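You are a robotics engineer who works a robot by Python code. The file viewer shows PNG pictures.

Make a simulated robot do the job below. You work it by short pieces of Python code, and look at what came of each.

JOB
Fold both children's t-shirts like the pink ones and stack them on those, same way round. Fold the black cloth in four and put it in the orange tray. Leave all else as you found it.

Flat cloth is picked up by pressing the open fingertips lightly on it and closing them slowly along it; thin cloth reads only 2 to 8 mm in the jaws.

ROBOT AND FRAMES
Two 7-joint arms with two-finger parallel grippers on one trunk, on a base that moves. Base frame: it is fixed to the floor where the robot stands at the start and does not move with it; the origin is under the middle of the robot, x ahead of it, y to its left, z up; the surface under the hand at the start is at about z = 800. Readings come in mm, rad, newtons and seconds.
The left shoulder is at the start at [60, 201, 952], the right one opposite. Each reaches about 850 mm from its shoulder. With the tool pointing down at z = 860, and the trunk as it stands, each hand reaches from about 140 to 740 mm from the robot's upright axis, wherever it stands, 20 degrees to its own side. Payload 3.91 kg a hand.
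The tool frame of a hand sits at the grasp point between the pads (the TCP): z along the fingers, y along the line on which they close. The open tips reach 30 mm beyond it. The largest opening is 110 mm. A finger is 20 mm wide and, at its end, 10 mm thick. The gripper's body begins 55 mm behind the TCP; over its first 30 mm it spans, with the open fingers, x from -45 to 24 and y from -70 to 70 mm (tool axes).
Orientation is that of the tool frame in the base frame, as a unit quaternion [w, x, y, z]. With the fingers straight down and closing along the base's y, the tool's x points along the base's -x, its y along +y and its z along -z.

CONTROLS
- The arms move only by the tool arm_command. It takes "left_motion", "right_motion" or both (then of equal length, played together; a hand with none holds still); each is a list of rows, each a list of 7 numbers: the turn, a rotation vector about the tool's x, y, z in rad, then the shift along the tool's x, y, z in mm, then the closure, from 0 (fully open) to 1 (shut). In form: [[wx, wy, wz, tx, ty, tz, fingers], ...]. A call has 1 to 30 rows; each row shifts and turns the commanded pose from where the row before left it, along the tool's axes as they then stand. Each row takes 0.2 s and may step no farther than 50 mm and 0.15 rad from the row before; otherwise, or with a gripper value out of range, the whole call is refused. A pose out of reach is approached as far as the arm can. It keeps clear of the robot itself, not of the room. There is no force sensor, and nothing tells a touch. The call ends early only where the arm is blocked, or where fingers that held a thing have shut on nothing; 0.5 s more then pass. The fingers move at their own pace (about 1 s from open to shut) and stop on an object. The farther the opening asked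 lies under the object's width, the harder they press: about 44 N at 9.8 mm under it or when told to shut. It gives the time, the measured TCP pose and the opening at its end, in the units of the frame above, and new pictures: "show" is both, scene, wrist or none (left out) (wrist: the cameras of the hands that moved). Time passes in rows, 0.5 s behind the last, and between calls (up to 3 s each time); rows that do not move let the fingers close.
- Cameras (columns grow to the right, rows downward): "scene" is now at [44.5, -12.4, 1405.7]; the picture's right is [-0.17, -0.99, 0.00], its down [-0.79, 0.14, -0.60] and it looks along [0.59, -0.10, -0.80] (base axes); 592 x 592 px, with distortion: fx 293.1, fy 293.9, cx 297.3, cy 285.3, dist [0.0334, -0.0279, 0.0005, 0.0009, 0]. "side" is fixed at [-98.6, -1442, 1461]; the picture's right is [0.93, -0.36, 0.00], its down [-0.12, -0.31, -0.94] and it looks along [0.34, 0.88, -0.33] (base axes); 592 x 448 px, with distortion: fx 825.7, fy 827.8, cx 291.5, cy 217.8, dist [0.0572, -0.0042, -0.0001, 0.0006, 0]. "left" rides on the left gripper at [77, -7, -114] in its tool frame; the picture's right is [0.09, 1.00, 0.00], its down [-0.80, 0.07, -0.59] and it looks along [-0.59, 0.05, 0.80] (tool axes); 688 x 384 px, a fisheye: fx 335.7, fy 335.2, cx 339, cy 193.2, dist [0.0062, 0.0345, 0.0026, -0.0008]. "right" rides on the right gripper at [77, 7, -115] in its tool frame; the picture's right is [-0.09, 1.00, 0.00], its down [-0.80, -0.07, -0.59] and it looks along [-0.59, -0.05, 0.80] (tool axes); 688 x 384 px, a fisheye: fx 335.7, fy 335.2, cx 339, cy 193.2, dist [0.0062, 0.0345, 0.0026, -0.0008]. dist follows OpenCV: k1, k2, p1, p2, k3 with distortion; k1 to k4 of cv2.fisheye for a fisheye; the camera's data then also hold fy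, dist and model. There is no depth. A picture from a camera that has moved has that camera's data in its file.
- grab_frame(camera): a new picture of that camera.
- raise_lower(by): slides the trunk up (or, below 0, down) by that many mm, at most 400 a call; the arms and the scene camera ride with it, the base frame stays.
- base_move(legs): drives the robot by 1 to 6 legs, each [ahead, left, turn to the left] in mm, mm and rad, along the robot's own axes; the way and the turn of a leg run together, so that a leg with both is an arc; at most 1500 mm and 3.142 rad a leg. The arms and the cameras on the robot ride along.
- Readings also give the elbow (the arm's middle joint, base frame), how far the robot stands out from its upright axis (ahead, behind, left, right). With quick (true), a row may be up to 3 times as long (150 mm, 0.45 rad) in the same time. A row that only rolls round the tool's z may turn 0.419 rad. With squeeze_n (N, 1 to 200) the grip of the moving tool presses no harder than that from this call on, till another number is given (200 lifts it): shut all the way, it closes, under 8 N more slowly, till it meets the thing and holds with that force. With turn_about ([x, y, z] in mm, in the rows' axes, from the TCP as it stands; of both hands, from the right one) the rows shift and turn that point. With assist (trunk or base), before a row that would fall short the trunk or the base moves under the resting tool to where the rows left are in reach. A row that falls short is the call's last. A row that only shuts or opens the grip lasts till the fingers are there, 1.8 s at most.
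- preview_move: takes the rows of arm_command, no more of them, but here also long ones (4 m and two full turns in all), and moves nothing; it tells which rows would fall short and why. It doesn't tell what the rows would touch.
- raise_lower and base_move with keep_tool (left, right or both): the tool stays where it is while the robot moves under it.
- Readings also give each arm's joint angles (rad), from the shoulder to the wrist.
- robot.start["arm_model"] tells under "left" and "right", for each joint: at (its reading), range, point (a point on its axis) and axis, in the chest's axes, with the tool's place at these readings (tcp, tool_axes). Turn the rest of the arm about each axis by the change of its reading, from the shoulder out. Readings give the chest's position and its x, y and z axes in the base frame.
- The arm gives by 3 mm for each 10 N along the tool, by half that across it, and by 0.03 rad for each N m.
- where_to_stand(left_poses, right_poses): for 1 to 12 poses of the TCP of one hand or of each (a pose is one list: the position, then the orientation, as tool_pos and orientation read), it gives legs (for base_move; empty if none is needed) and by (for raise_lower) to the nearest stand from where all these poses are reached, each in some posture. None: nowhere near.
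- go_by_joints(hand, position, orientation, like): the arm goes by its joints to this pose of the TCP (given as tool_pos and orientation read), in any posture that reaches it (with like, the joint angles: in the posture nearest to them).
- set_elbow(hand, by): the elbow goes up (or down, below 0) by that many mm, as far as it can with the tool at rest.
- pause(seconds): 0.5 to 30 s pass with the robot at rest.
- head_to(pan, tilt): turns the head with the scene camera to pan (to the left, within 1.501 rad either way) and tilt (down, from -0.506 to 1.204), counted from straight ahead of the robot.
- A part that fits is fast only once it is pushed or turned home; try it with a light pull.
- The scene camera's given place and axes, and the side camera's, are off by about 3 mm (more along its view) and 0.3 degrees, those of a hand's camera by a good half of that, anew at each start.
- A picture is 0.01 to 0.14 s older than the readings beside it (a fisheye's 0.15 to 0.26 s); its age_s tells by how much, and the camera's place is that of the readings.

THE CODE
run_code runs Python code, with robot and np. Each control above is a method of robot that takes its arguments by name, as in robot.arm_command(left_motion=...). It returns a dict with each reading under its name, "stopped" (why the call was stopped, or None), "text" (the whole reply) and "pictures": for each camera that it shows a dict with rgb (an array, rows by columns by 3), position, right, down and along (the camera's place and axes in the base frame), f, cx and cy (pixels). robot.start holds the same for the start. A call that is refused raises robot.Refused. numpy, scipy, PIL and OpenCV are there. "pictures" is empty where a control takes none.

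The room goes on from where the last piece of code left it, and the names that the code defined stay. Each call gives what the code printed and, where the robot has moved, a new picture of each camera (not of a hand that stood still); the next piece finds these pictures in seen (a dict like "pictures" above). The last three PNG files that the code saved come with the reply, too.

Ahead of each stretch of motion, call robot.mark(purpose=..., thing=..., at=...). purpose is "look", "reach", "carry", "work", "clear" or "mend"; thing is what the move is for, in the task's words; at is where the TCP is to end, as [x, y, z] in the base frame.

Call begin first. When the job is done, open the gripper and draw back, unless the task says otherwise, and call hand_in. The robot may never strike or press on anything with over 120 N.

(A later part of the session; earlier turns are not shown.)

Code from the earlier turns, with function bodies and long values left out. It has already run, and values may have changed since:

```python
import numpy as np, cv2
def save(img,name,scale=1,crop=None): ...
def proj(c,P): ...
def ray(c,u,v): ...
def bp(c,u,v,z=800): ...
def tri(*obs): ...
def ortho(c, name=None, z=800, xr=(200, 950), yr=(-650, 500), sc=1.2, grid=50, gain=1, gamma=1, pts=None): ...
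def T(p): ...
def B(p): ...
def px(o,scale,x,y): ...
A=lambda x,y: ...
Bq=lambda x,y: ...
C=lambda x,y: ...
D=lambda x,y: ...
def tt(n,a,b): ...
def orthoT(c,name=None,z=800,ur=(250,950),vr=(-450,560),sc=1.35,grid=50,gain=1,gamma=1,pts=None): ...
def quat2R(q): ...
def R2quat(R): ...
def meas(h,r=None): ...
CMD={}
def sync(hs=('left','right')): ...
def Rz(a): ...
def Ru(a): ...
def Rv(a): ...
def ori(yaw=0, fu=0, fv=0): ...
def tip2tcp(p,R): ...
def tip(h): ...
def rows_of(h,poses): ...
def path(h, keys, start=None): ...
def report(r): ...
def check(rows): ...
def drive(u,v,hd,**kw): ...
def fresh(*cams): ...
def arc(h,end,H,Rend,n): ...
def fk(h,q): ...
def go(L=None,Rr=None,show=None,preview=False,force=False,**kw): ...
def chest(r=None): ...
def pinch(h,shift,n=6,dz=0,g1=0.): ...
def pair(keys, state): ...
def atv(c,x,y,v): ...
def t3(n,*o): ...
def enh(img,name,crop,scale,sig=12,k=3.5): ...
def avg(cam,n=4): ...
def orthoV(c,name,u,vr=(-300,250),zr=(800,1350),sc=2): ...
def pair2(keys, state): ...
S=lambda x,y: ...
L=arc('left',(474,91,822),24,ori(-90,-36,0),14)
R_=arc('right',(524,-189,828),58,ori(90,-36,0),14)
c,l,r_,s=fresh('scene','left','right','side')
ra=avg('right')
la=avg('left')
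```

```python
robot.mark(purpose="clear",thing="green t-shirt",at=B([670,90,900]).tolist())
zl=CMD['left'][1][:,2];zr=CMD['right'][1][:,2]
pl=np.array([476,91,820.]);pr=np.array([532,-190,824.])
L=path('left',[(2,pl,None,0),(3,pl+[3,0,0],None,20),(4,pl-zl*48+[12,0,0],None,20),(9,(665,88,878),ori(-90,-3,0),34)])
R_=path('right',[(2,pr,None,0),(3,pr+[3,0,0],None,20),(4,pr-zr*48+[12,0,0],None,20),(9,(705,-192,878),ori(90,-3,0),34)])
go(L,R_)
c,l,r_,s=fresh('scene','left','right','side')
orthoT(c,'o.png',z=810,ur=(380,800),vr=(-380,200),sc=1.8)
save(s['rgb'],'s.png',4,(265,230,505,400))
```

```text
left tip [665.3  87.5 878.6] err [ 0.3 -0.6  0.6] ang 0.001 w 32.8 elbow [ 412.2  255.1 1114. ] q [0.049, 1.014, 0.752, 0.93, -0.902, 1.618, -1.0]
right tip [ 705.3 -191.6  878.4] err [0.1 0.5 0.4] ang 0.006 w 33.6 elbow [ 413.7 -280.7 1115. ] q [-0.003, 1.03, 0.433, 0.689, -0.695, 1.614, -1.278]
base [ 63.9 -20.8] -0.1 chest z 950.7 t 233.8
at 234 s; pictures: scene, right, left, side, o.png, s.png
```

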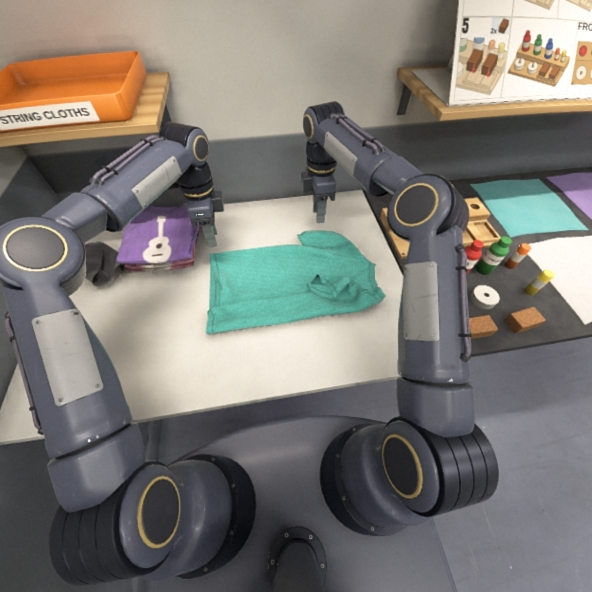

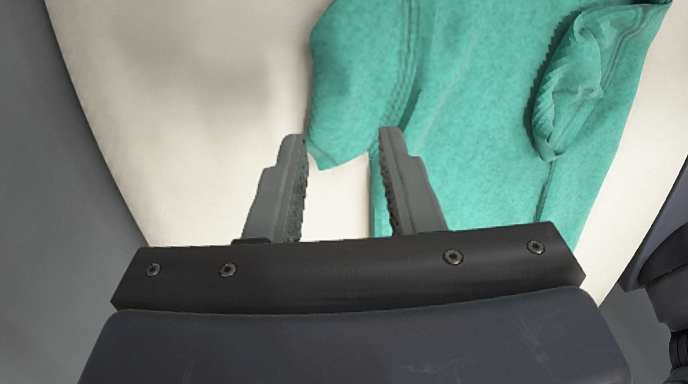

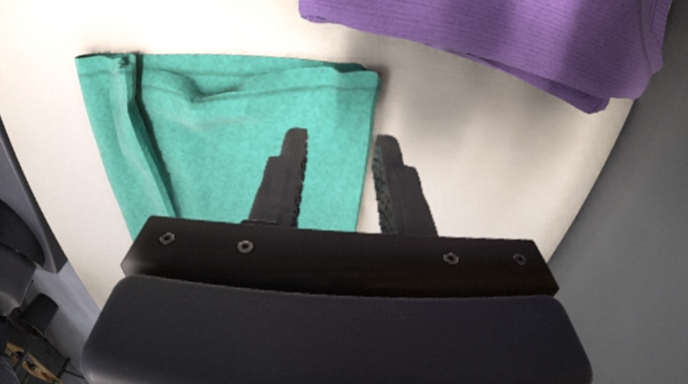

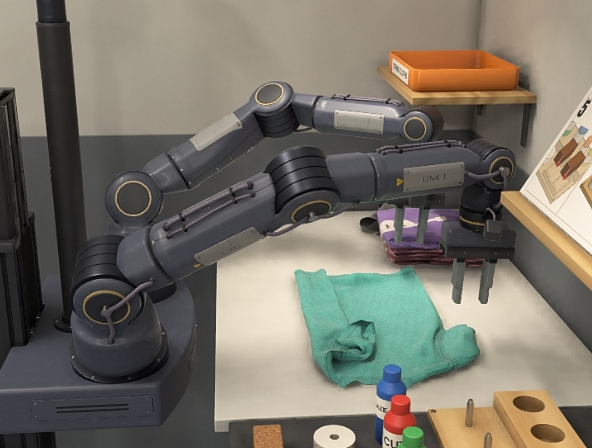

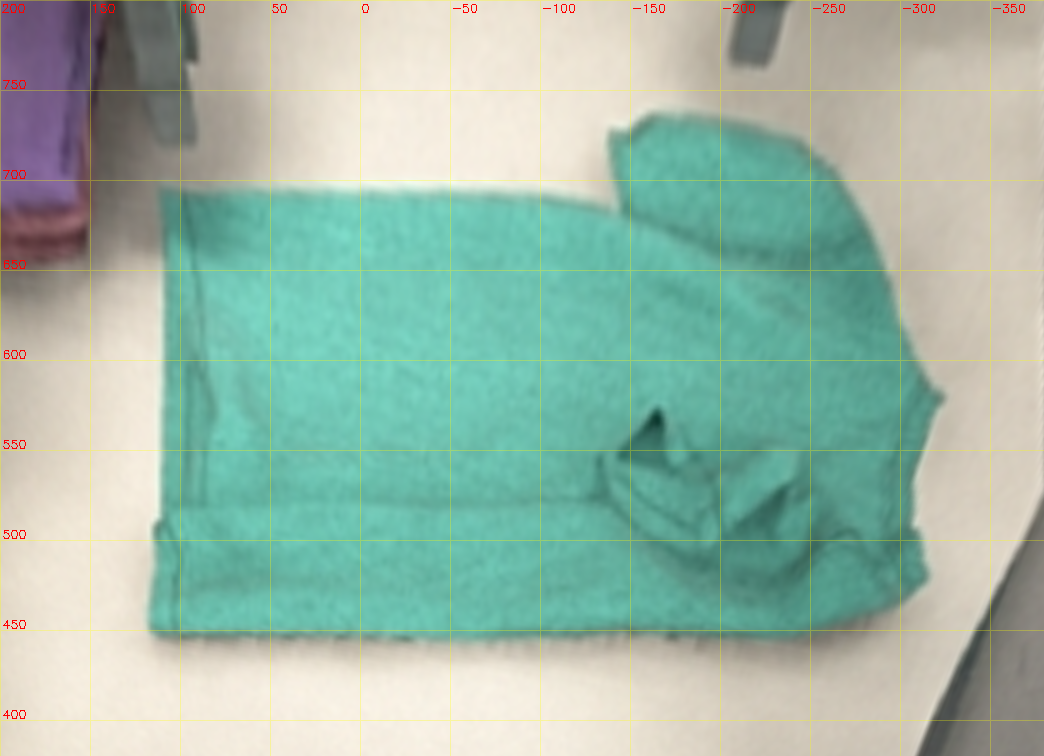

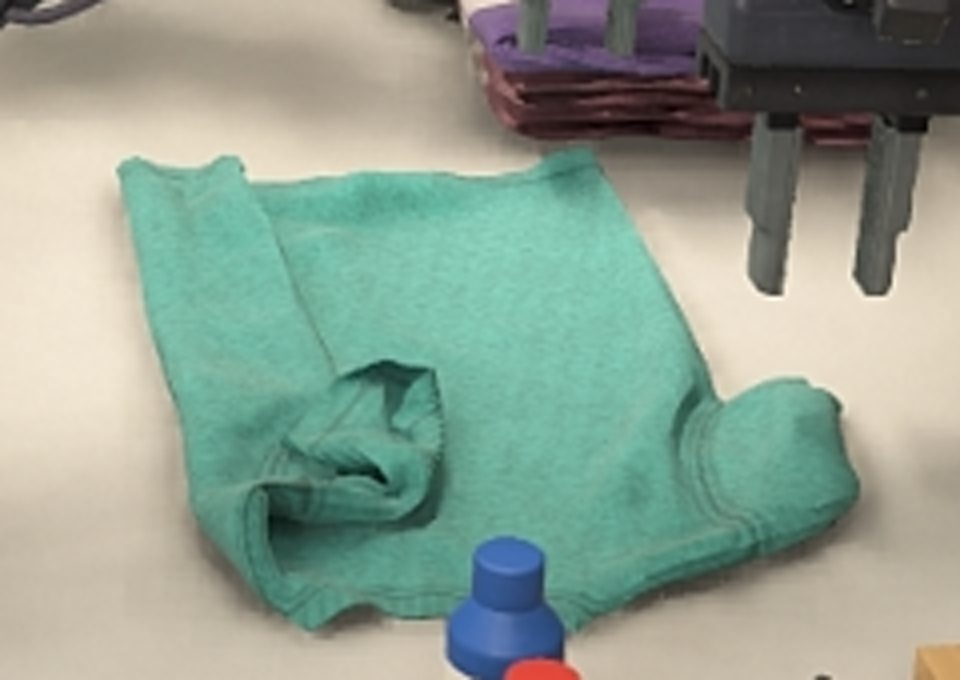

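```python
ra=avg('right'); sa=avg('side'); ca=avg('scene')
save(ra['rgb'],'r.png',5,(500,0,688,190))
save(ra['rgb'],'r2.png',5,(280,0,460,190))
save(ca['rgb'],'c.png',10,(290,222,392,322))
```

```text
at 234 s; pictures: r.png, r2.png, c.png
```

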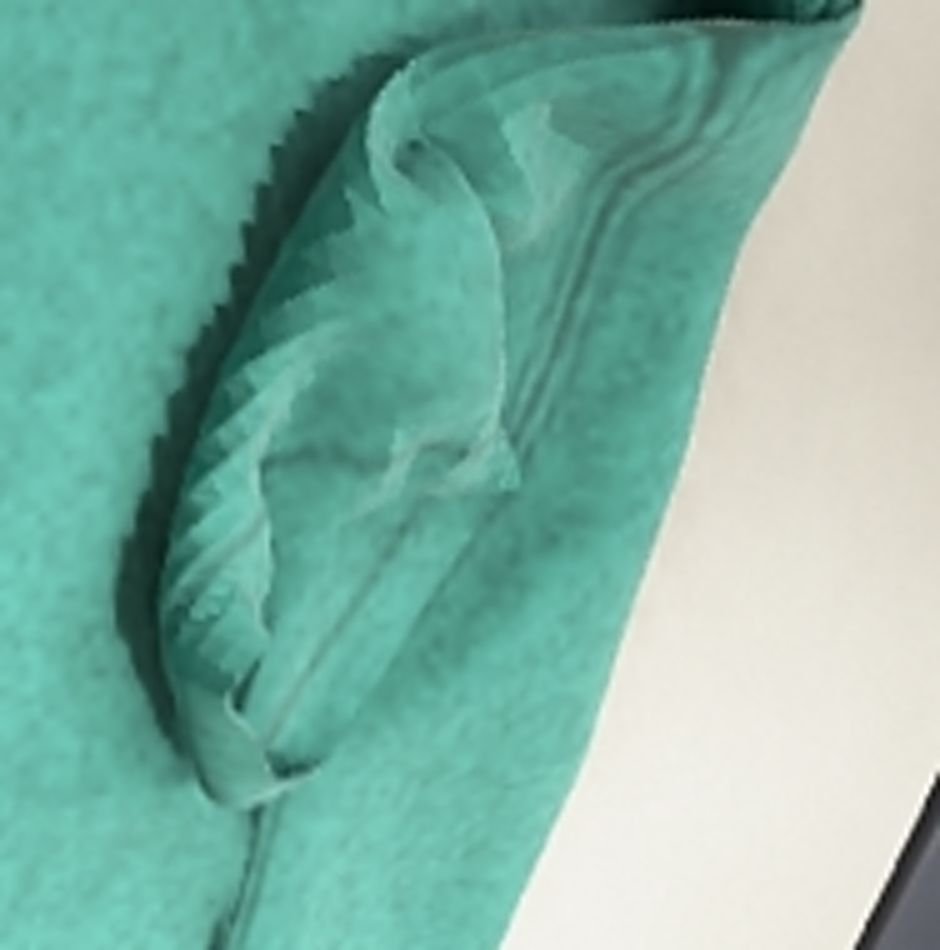

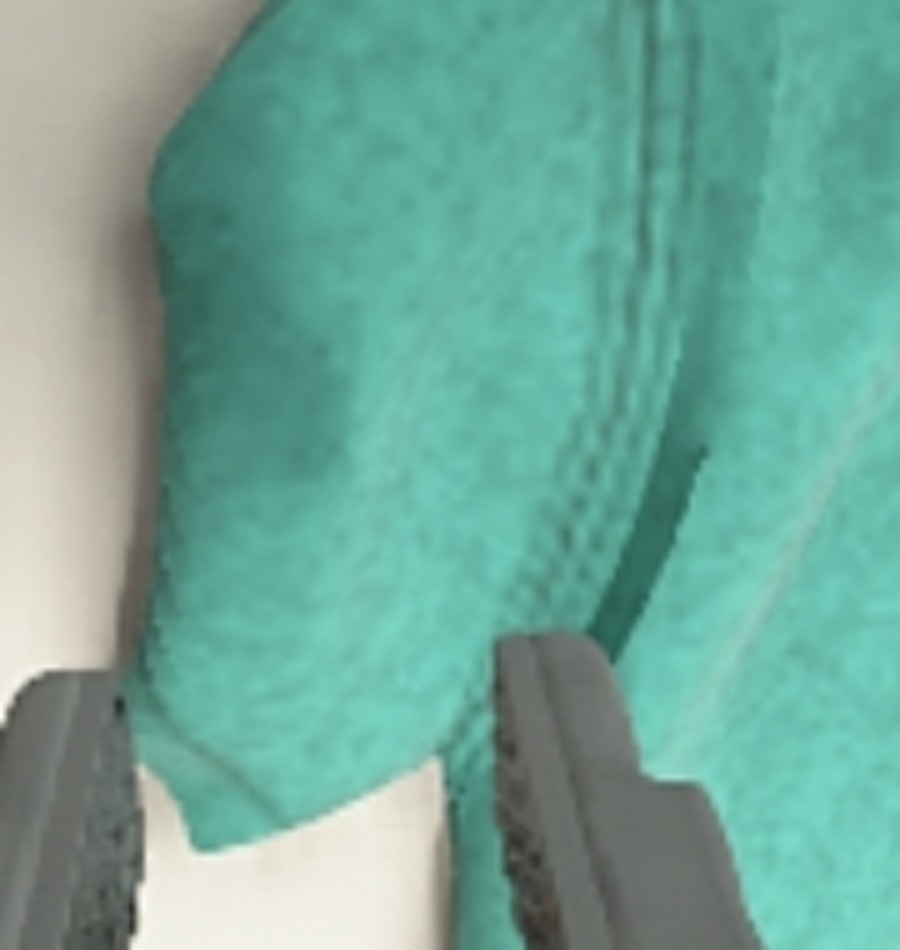

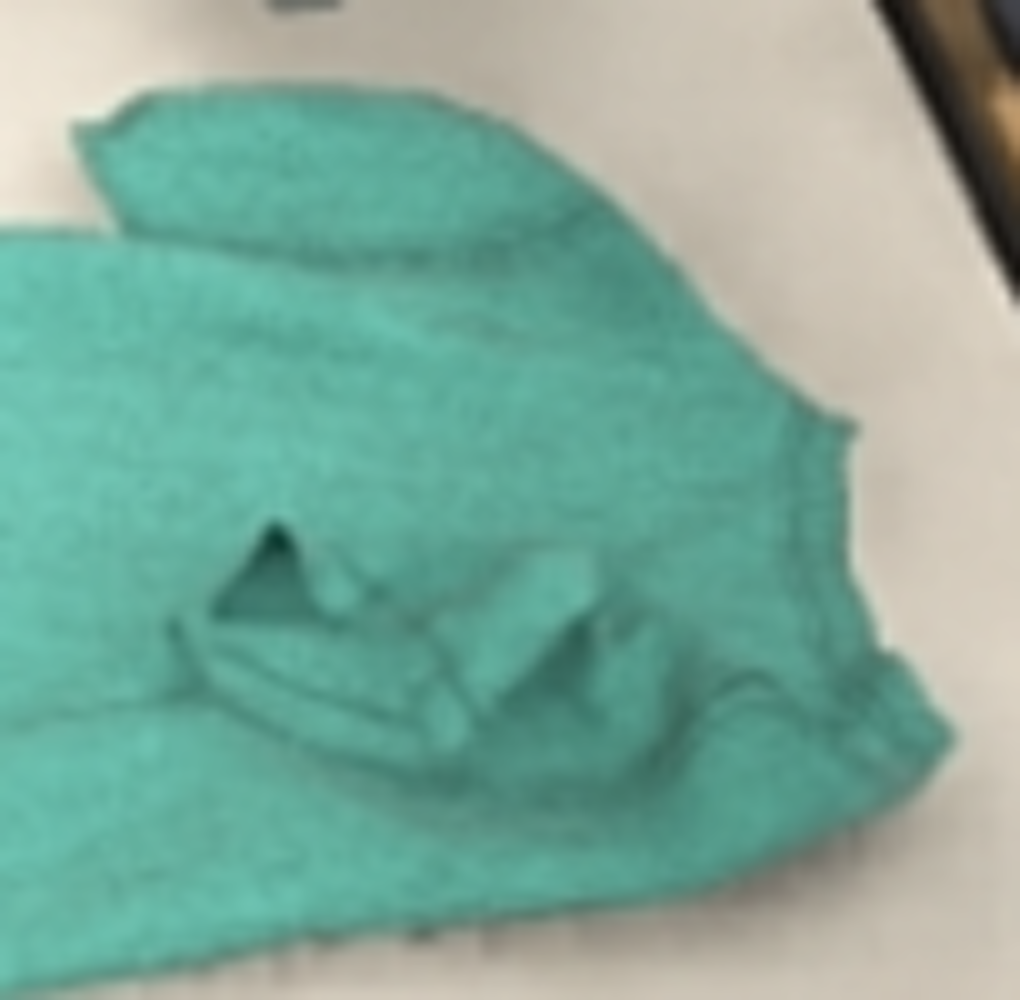

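```python
la=avg('left')
for z in (804,810,816):
    print(z,'R',[T(bp(ra,x,y,z))[:2] for x,y in((310,37),(313,70),(311,110),(318,170))],'L',[T(bp(la,x,y,z))[:2] for x,y in((378,72),(373,120),(358,228))])
t3('bend',(ra,310,37),(sa,479.5,351),(ca,333,231.5))
t3('cuff',(ra,319,170),(sa,466.5,324.5),(ca,297.3,234.6))
t3('near cuff corner',(ra,603,96),(ca,335,296.5))
t3('near sleeve top',(ra,575,24),(ca,349,277))
t3('near crease hem',(la,76,57),(ca,206,332))
orthoT(la,'ol.png',z=808,ur=(420,720),vr=(0,160),sc=3,grid=20)
```

```text
804 R [array([ 716.3, -232.5]), array([ 717., -210.]), array([ 722. , -181.4]), array([ 723.2, -131.5])] L [array([685.5, 105.2]), array([686.9,  69.7]), array([688.7, -33. ])]
810 R [array([ 716. , -233.5]), array([ 716.7, -211.6]), array([ 721.5, -183.7]), array([ 722.7, -135.2])] L [array([685. , 106.8]), array([686.3,  72.3]), array([688.1, -27.6])]
816 R [array([ 715.6, -234.5]), array([ 716.3, -213.2]), array([ 721. , -186.1]), array([ 722.2, -139. ])] L [array([684.5, 108.4]), array([685.8,  74.8]), array([687.4, -22.2])]
bend [ 715.1 -239.2  812.6] [5.2, 2.6, 4.3]
cuff [ 722.5 -138.5  809.9] [3.0, 2.9, 1.9]
near cuff corner [ 490.5 -189.8  819.2] [1.9, 1.9]
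near sleeve top [ 538.4 -241.3  823.4] [1.6, 1.6]
near crease hem [451.8 114.7 811. ] [1.4, 1.4]
at 234 s; pictures: ol.png
```

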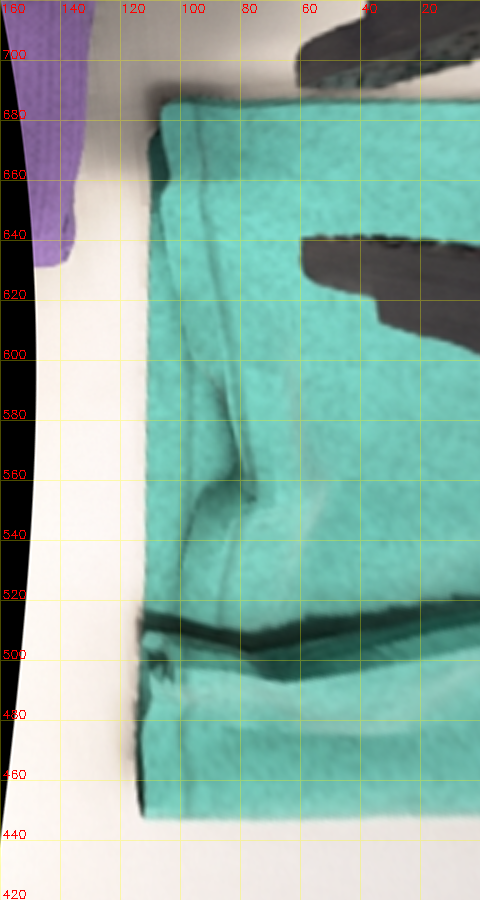

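```python
robot.mark(purpose="reach",thing="green t-shirt",at=B([657,88,830]).tolist())
L=path('left',[(3,(673,88,828),None,34),(3,(673,88,799.5),None,34)])
R_=path('right',[(3,(708,-194,828),None,34),(3,(708,-194,799.5),None,34)])
go(L,R_)
l,r_=fresh('left','right')
w1=np.vstack([l['rgb'][40:260,200:500],r_['rgb'][40:260,200:500]])
save(w1,'w.png',2.4)
```

```text
left tip [672.2  86.9 801.1] err [-0.8 -1.1  1.6] ang 0.001 w 32.8 elbow [ 425.6  259.  1084. ] q [0.091, 1.105, 0.698, 0.997, -0.932, 1.463, -0.983]
right tip [ 707.8 -192.9  802.1] err [-0.4  1.1  2.6] ang 0.006 w 33.6 elbow [ 423.8 -290.3 1092. ] q [0.052, 1.093, 0.407, 0.801, -0.703, 1.442, -1.248]
base [ 63.9 -20.8] -0.1 chest z 950.9 t 235.2
at 235 s; pictures: scene, right, left, side, w.png
```

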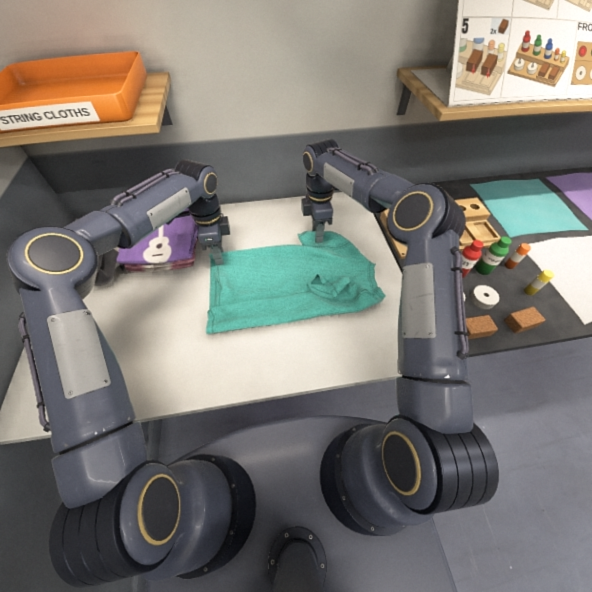

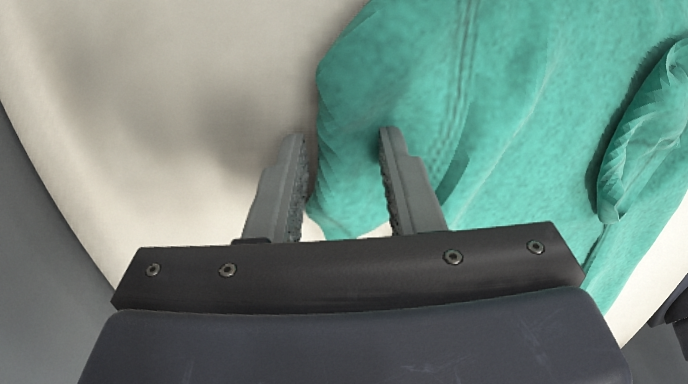

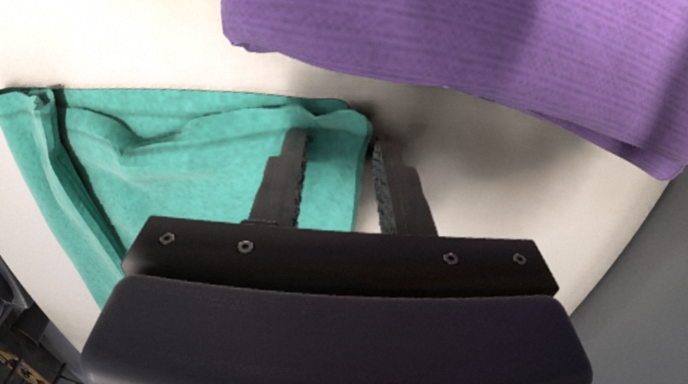

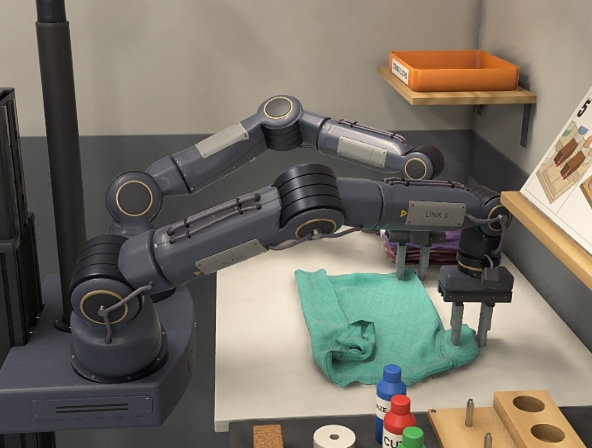

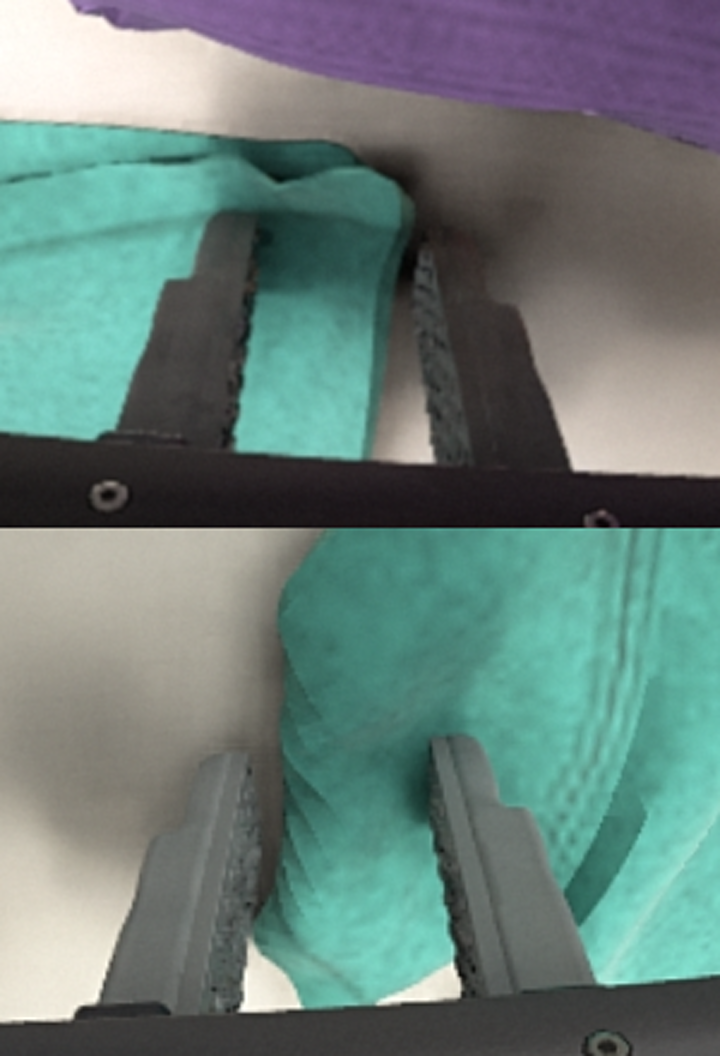

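```python
r=go(pinch('left',[-15,0,0]),pinch('right',[-15,0,0]))
l,r_=fresh('left','right')
save(np.vstack([l['rgb'][40:260,200:500],r_['rgb'][40:260,200:500]]),'w.png',2.4)
if min(r['left_gripper_width'],r['right_gripper_width'])>=1.5:
    robot.mark(purpose="work",thing="green t-shirt",at=B([580,90,845]).tolist())
    L=arc('left',(598,88,822),24,ori(-90,36,0),14)
    R_=arc('right',(558,-194,833),52,ori(90,36,0),14)
    go(L,R_)
    c,l,r_,s=fresh('scene','left','right','side')
    orthoT(c,'o.png',z=810,ur=(380,760),vr=(-380,200),sc=1.8)
    save(s['rgb'],'s.png',4,(265,230,505,400))
```

```text
left tip [657.8  87.5 801.8] err [-0.  -0.4  2.3] ang 0.007 w 3.2 elbow [ 419.   267.5 1093. ] q [0.112, 1.068, 0.702, 1.077, -0.922, 1.438, -0.948]
right tip [ 694.3 -193.3  802.5] err [1.2 0.6 3. ] ang 0.005 w 3.2 elbow [ 415.9 -298.8 1103. ] q [0.07, 1.045, 0.408, 0.899, -0.696, 1.407, -1.22]
base [ 63.9 -20.8] -0.1 chest z 950.7 t 237.0
left tip [596.9  86.7 822.7] err [-1.  -1.2  0.7] ang 0.006 w 2.8 elbow [ 323.5  302.3 1196. ] q [0.152, 0.637, 0.593, 2.002, -1.665, 0.759, -0.014]
right tip [ 557.6 -192.7  832.7] err [-0.5  1.4 -0.4] ang 0.003 w 3.2 elbow [ 248.2 -330.9 1246. ] q [0.014, 0.375, 0.223, 2.175, -1.625, 0.463, -0.037]
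base [ 63.9 -20.8] -0.1 chest z 950.7 t 240.4
at 240 s; pictures: scene, right, left, side, w.png, o.png, s.png
```

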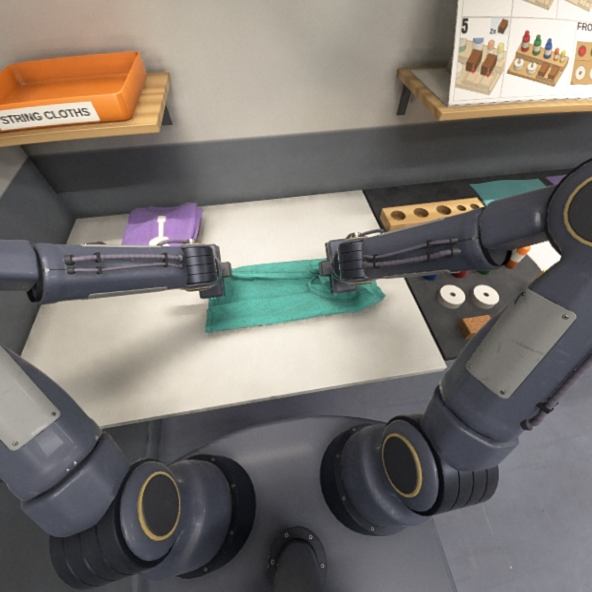

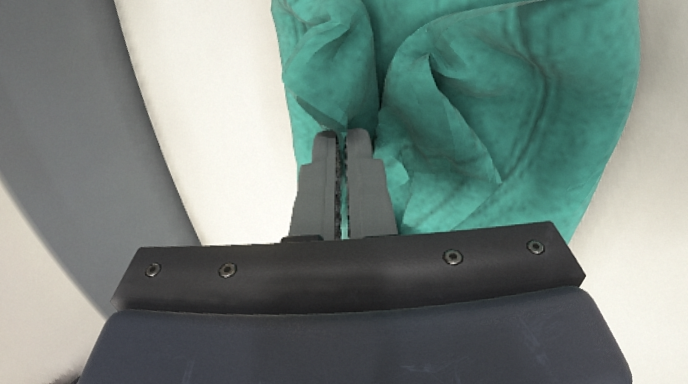

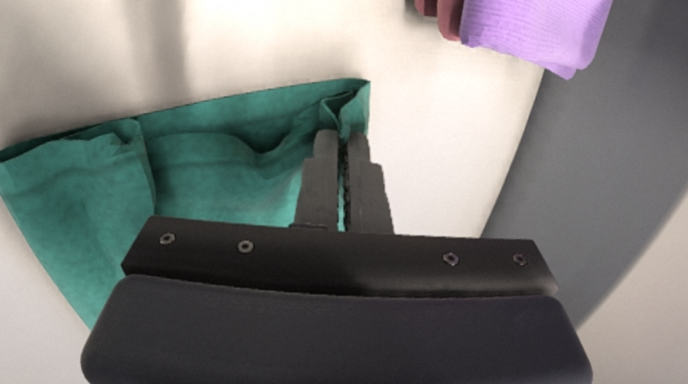

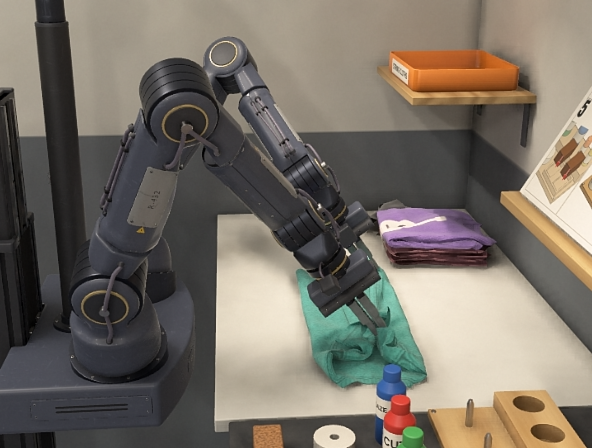

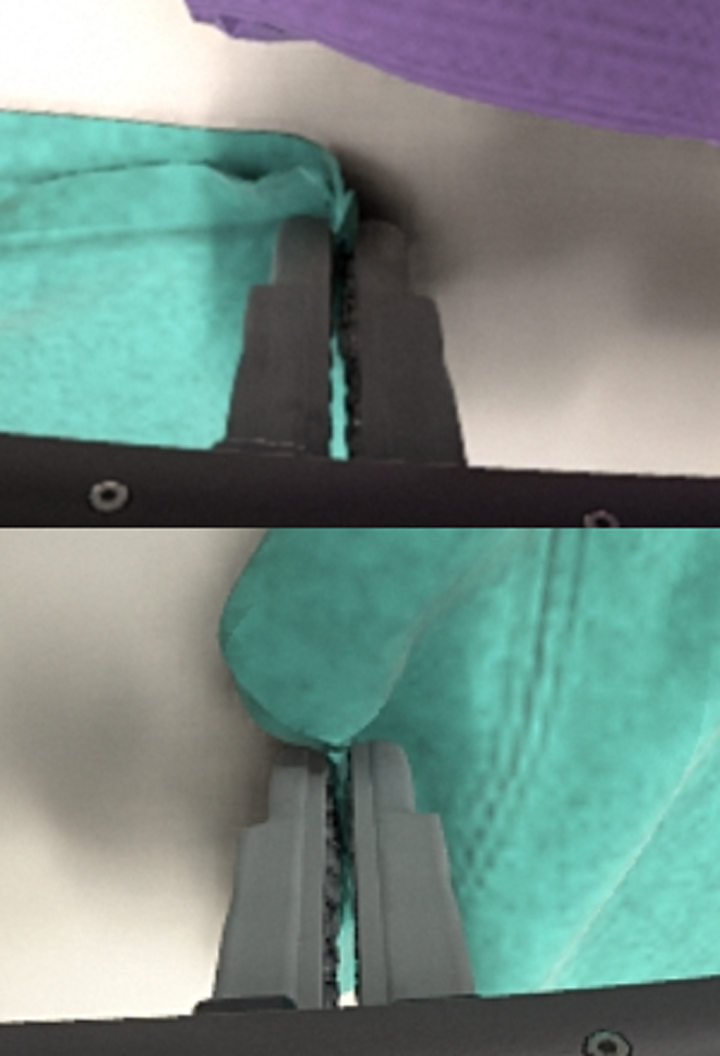

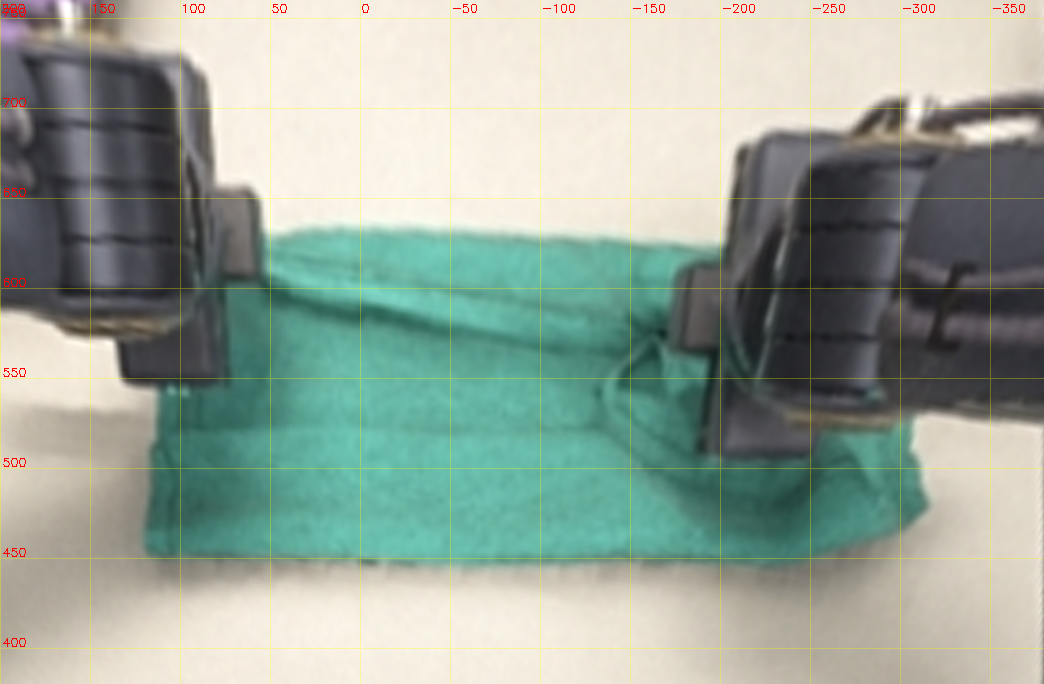

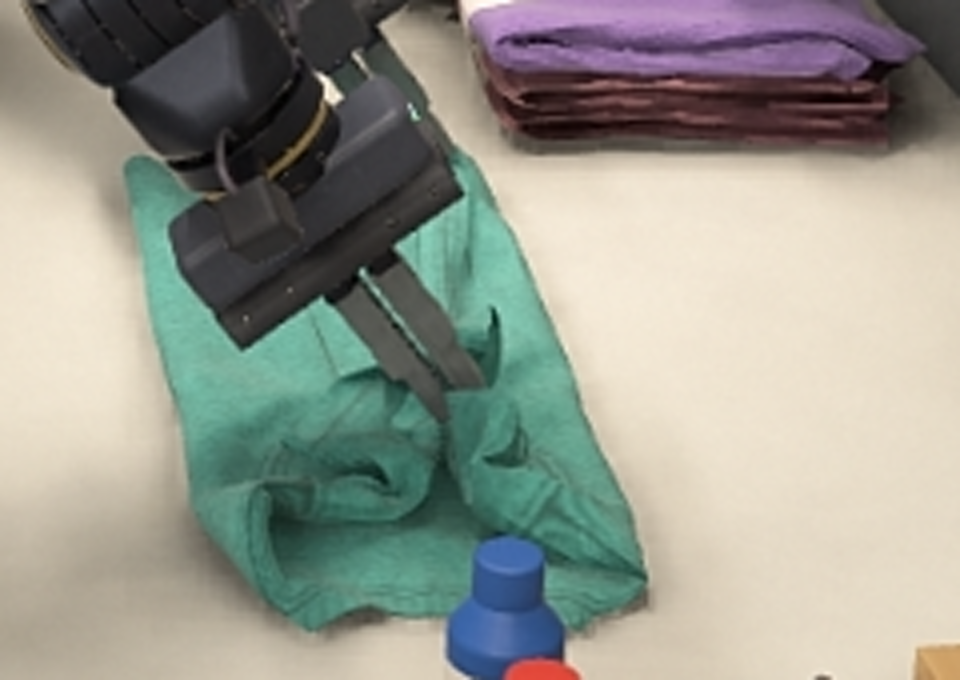

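```python
for z in (804,812):
    print(z,'L',[T(bp(l,x,y,z))[:2] for x,y in((370,81),(368,130),(2,160),(88,325))],'R',[T(bp(r_,x,y,z))[:2] for x,y in((271,5),(285,90),(296,160),(638,20),(600,180),(572,235))])
    print('  side',[T(bp(s,265+x/4,230+y/4,z))[:2] for x,y in((648,580),(582,400),(505,215),(190,500),(160,350),(127,170))])
```

```text
804 L [array([629. , 109.2]), array([632.7,  78. ]), array([453.7, 112.1]), array([447.1,   8.1])] R [array([ 620.2, -258.5]), array([ 619.7, -203.7]), array([ 620.9, -150.6]), array([ 441.2, -261.8]), array([ 438. , -194.8]), array([ 440.2, -161.4])]
  side [array([ 614.1, -298. ]), array([ 622.1, -146.3]), array([628.1,  50.4]), array([ 443.5, -220.4]), array([445. , -83.1]), array([448.8, 121.4])]
812 L [array([621.7, 112.5]), array([625. ,  83.2]), array([456.9, 115.2]), array([450.8,  17.5])] R [array([ 611.5, -259.1]), array([ 611. , -207.4]), array([ 612.2, -157.3]), array([ 442.6, -262.2]), array([ 439.6, -199. ]), array([ 441.7, -167.5])]
  side [array([ 610.3, -311.5]), array([ 618.3, -161.7]), array([624.2,  32.6]), array([ 441.8, -234.9]), array([443.3, -99.2]), array([447.1, 102.7])]
at 240 s; pictures: none, as the robot has not moved
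```

```python
robot.mark(purpose="clear",thing="green t-shirt",at=B([535,97,905]).tolist())
zl=CMD['left'][1][:,2];zr=CMD['right'][1][:,2]
pl=np.array([595,88,821.]);pr=np.array([557,-194,833.])
L=path('left',[(3,pl,None,20),(4,pl-zl*46+[-14,0,0],None,20),(7,(490,105,885),ori(-45,12,0),30),(9,(476,100,880),ori(0,0,-7),38)])
R_=path('right',[(3,pr,None,20),(4,pr-zr*46+[-6,0,0],None,20),(7,(580,-70,900),ori(135,12,0),30),(9,(598,100,880),ori(180,0,-7),38)])
go(L,R_,preview=True)
for a,b in list(zip(L,R_))[6::2]: print((a[0]).round(),(b[0]).round(),np.linalg.norm((a[0]-100*a[1][:,2])-(b[0]-100*b[1][:,2])).round())
```

```text
left 23 rows; max (18.0, 0.126)
right 23 rows; max (27.2, 0.126)
every row is in reach
[536.  88. 882.] [ 506. -194.  894.] 284.0
[518.  90. 895.] [ 519. -178.  908.] 269.0
[499.  97. 906.] [ 543. -138.  920.] 240.0
[486. 103. 913.] [567. -91. 928.] 211.0
[482. 105. 914.] [578. -52. 929.] 184.0
[479. 105. 915.] [585. -14. 928.] 161.0
[477. 106. 914.] [591.  24. 925.] 141.0
[476. 105. 913.] [596.  64. 920.] 127.0
[476. 104. 910.] [598. 104. 910.] 122.0
at 240 s; pictures: scene, side
```

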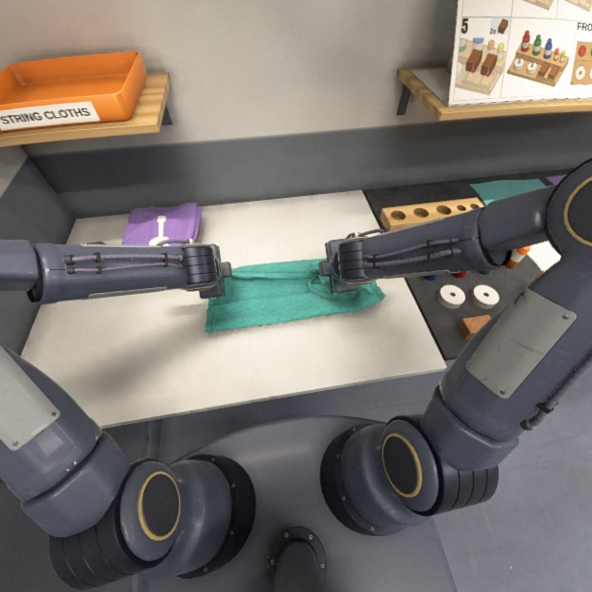

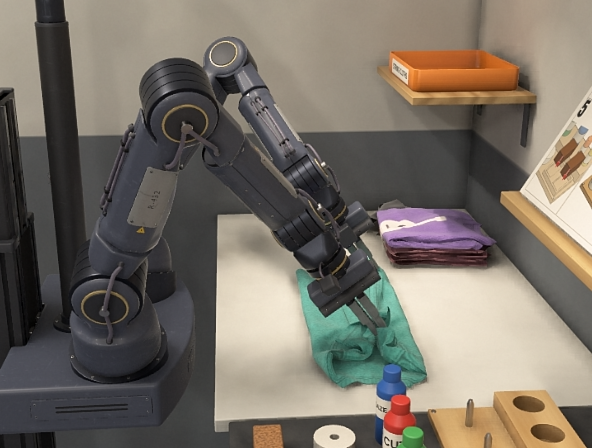

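```python
go(L,R_)
c,l,r_,s=avg('scene'),avg('left'),avg('right'),avg('side')
orthoT(c,'o.png',z=810,ur=(380,760),vr=(-380,200),sc=1.8)
orthoT(l,'ol.png',z=808,ur=(400,640),vr=(-100,170),sc=3,grid=20)
orthoT(r_,'or.png',z=808,ur=(430,680),vr=(-100,170),sc=3,grid=20)
```

```text
left tip [475.8  99.1 881. ] err [-0.2 -0.8  1. ] ang 0.003 w 36.8 elbow [ 254.8  316.7 1232. ] q [0.234, 0.405, 0.667, 1.862, -0.518, 1.107, 0.674]
right tip [597.8 100.1 880.1] err [-0.2  0.1  0.1] ang 0.003 w 38.4 elbow [ 402.7 -117.3 1112. ] q [-0.503, 1.223, 0.572, 0.716, -0.853, 1.676, -2.236]
base [ 63.9 -20.8] -0.1 chest z 950.9 t 246.4
at 246 s; pictures: scene, right, left, side, o.png, ol.png, or.png
```

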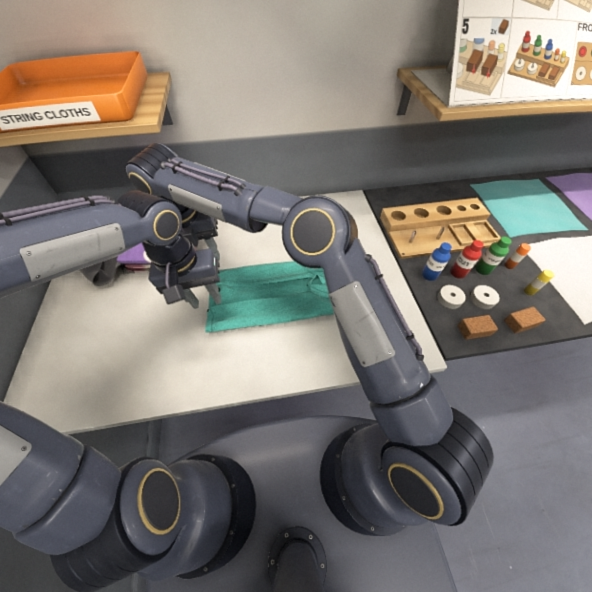

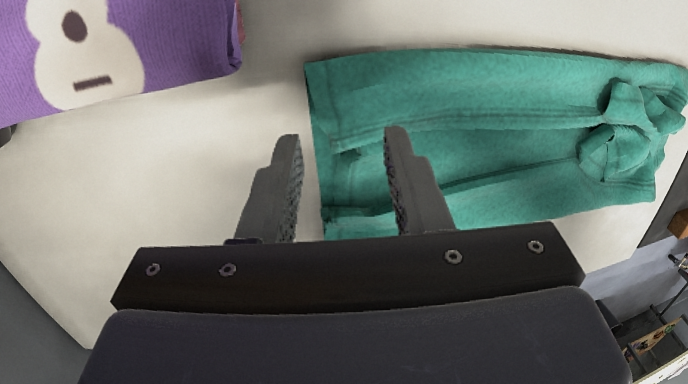

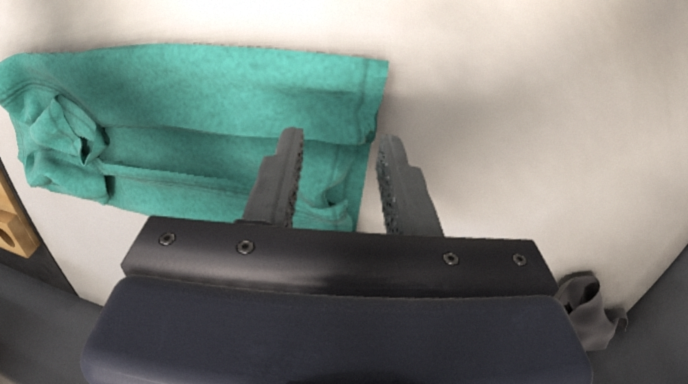

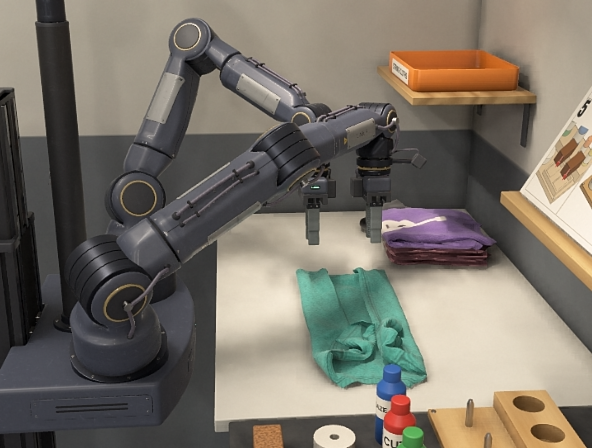

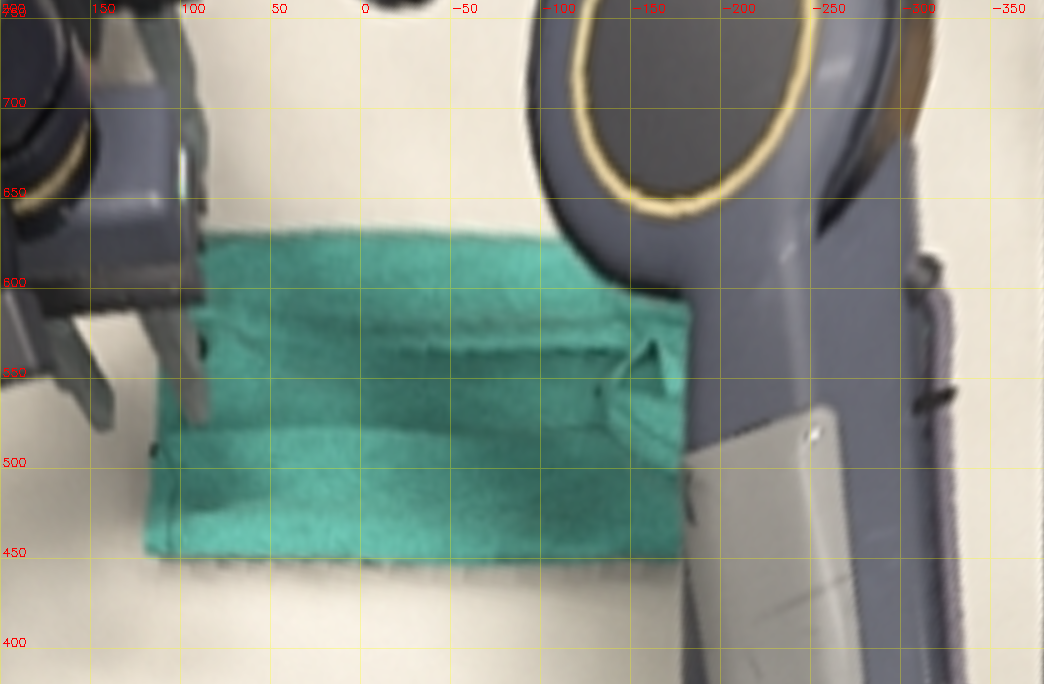

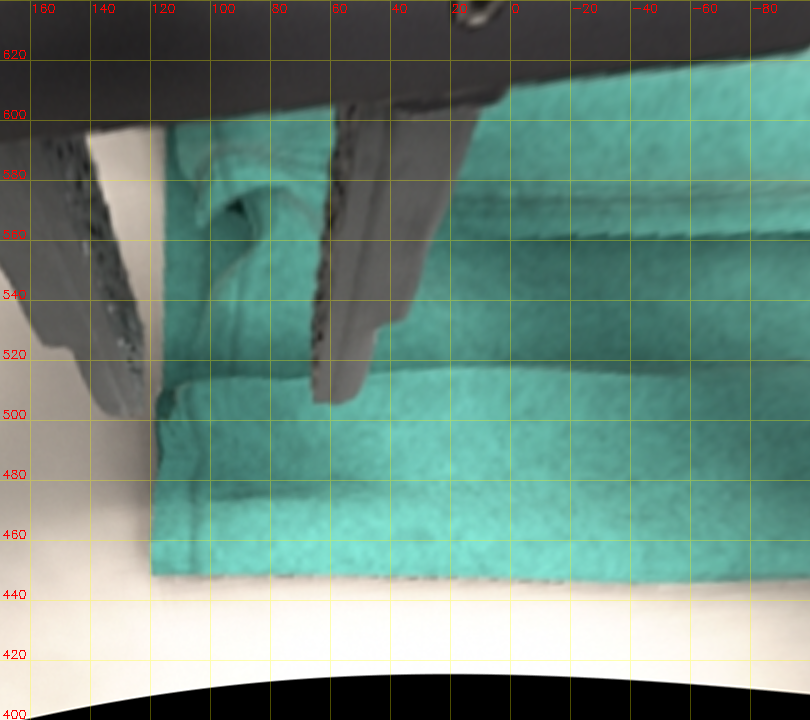

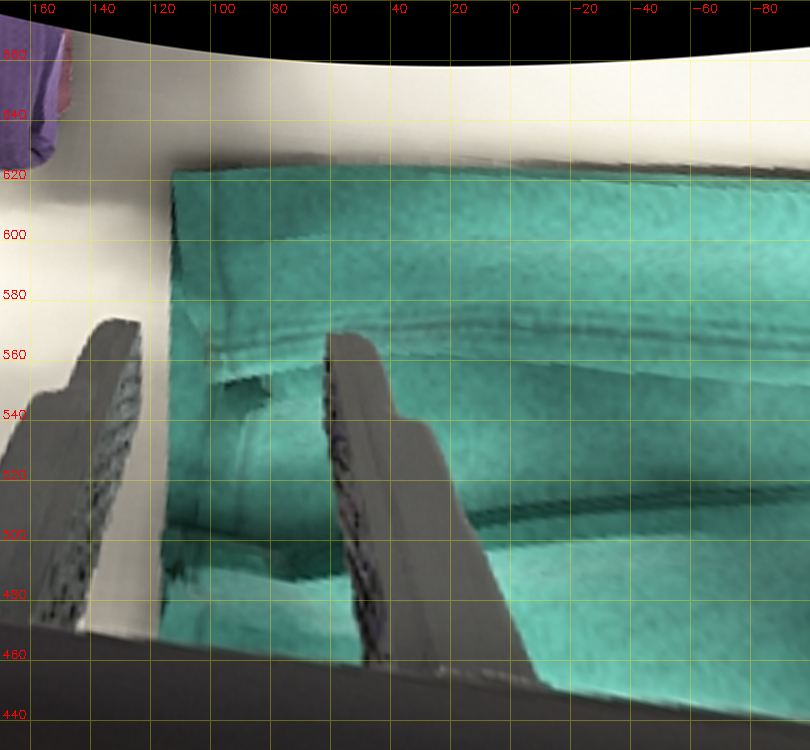

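```python
robot.mark(purpose="reach",thing="green t-shirt",at=B([537,84,830]).tolist())
L=path('left',[(3,(475,103.5,830),None,38),(3,(475,103.5,801.5),None,38)])
R_=path('right',[(3,(598,97.5,830),None,38),(3,(598,97.5,801.5),None,38)])
go(L,R_)
l,r_=fresh('left','right')
save(np.vstack([l['rgb'][40:260,200:500],r_['rgb'][40:260,200:500]]),'w.png',2.4)
```

```text
left tip [474.2 102.5 803.3] err [-0.8 -0.9  1.8] ang 0.003 w 36.8 elbow [ 292.1  317.1 1212. ] q [0.227, 0.532, 0.56, 1.967, -0.656, 0.892, 0.742]
right tip [597.8  97.5 802.6] err [-0.2  0.   1.1] ang 0.003 w 38.4 elbow [ 420.1 -126.8 1087. ] q [-0.429, 1.288, 0.572, 0.857, -0.902, 1.513, -2.166]
base [ 63.9 -20.8] -0.1 chest z 951.2 t 247.9
at 248 s; pictures: scene, right, left, side, w.png
```

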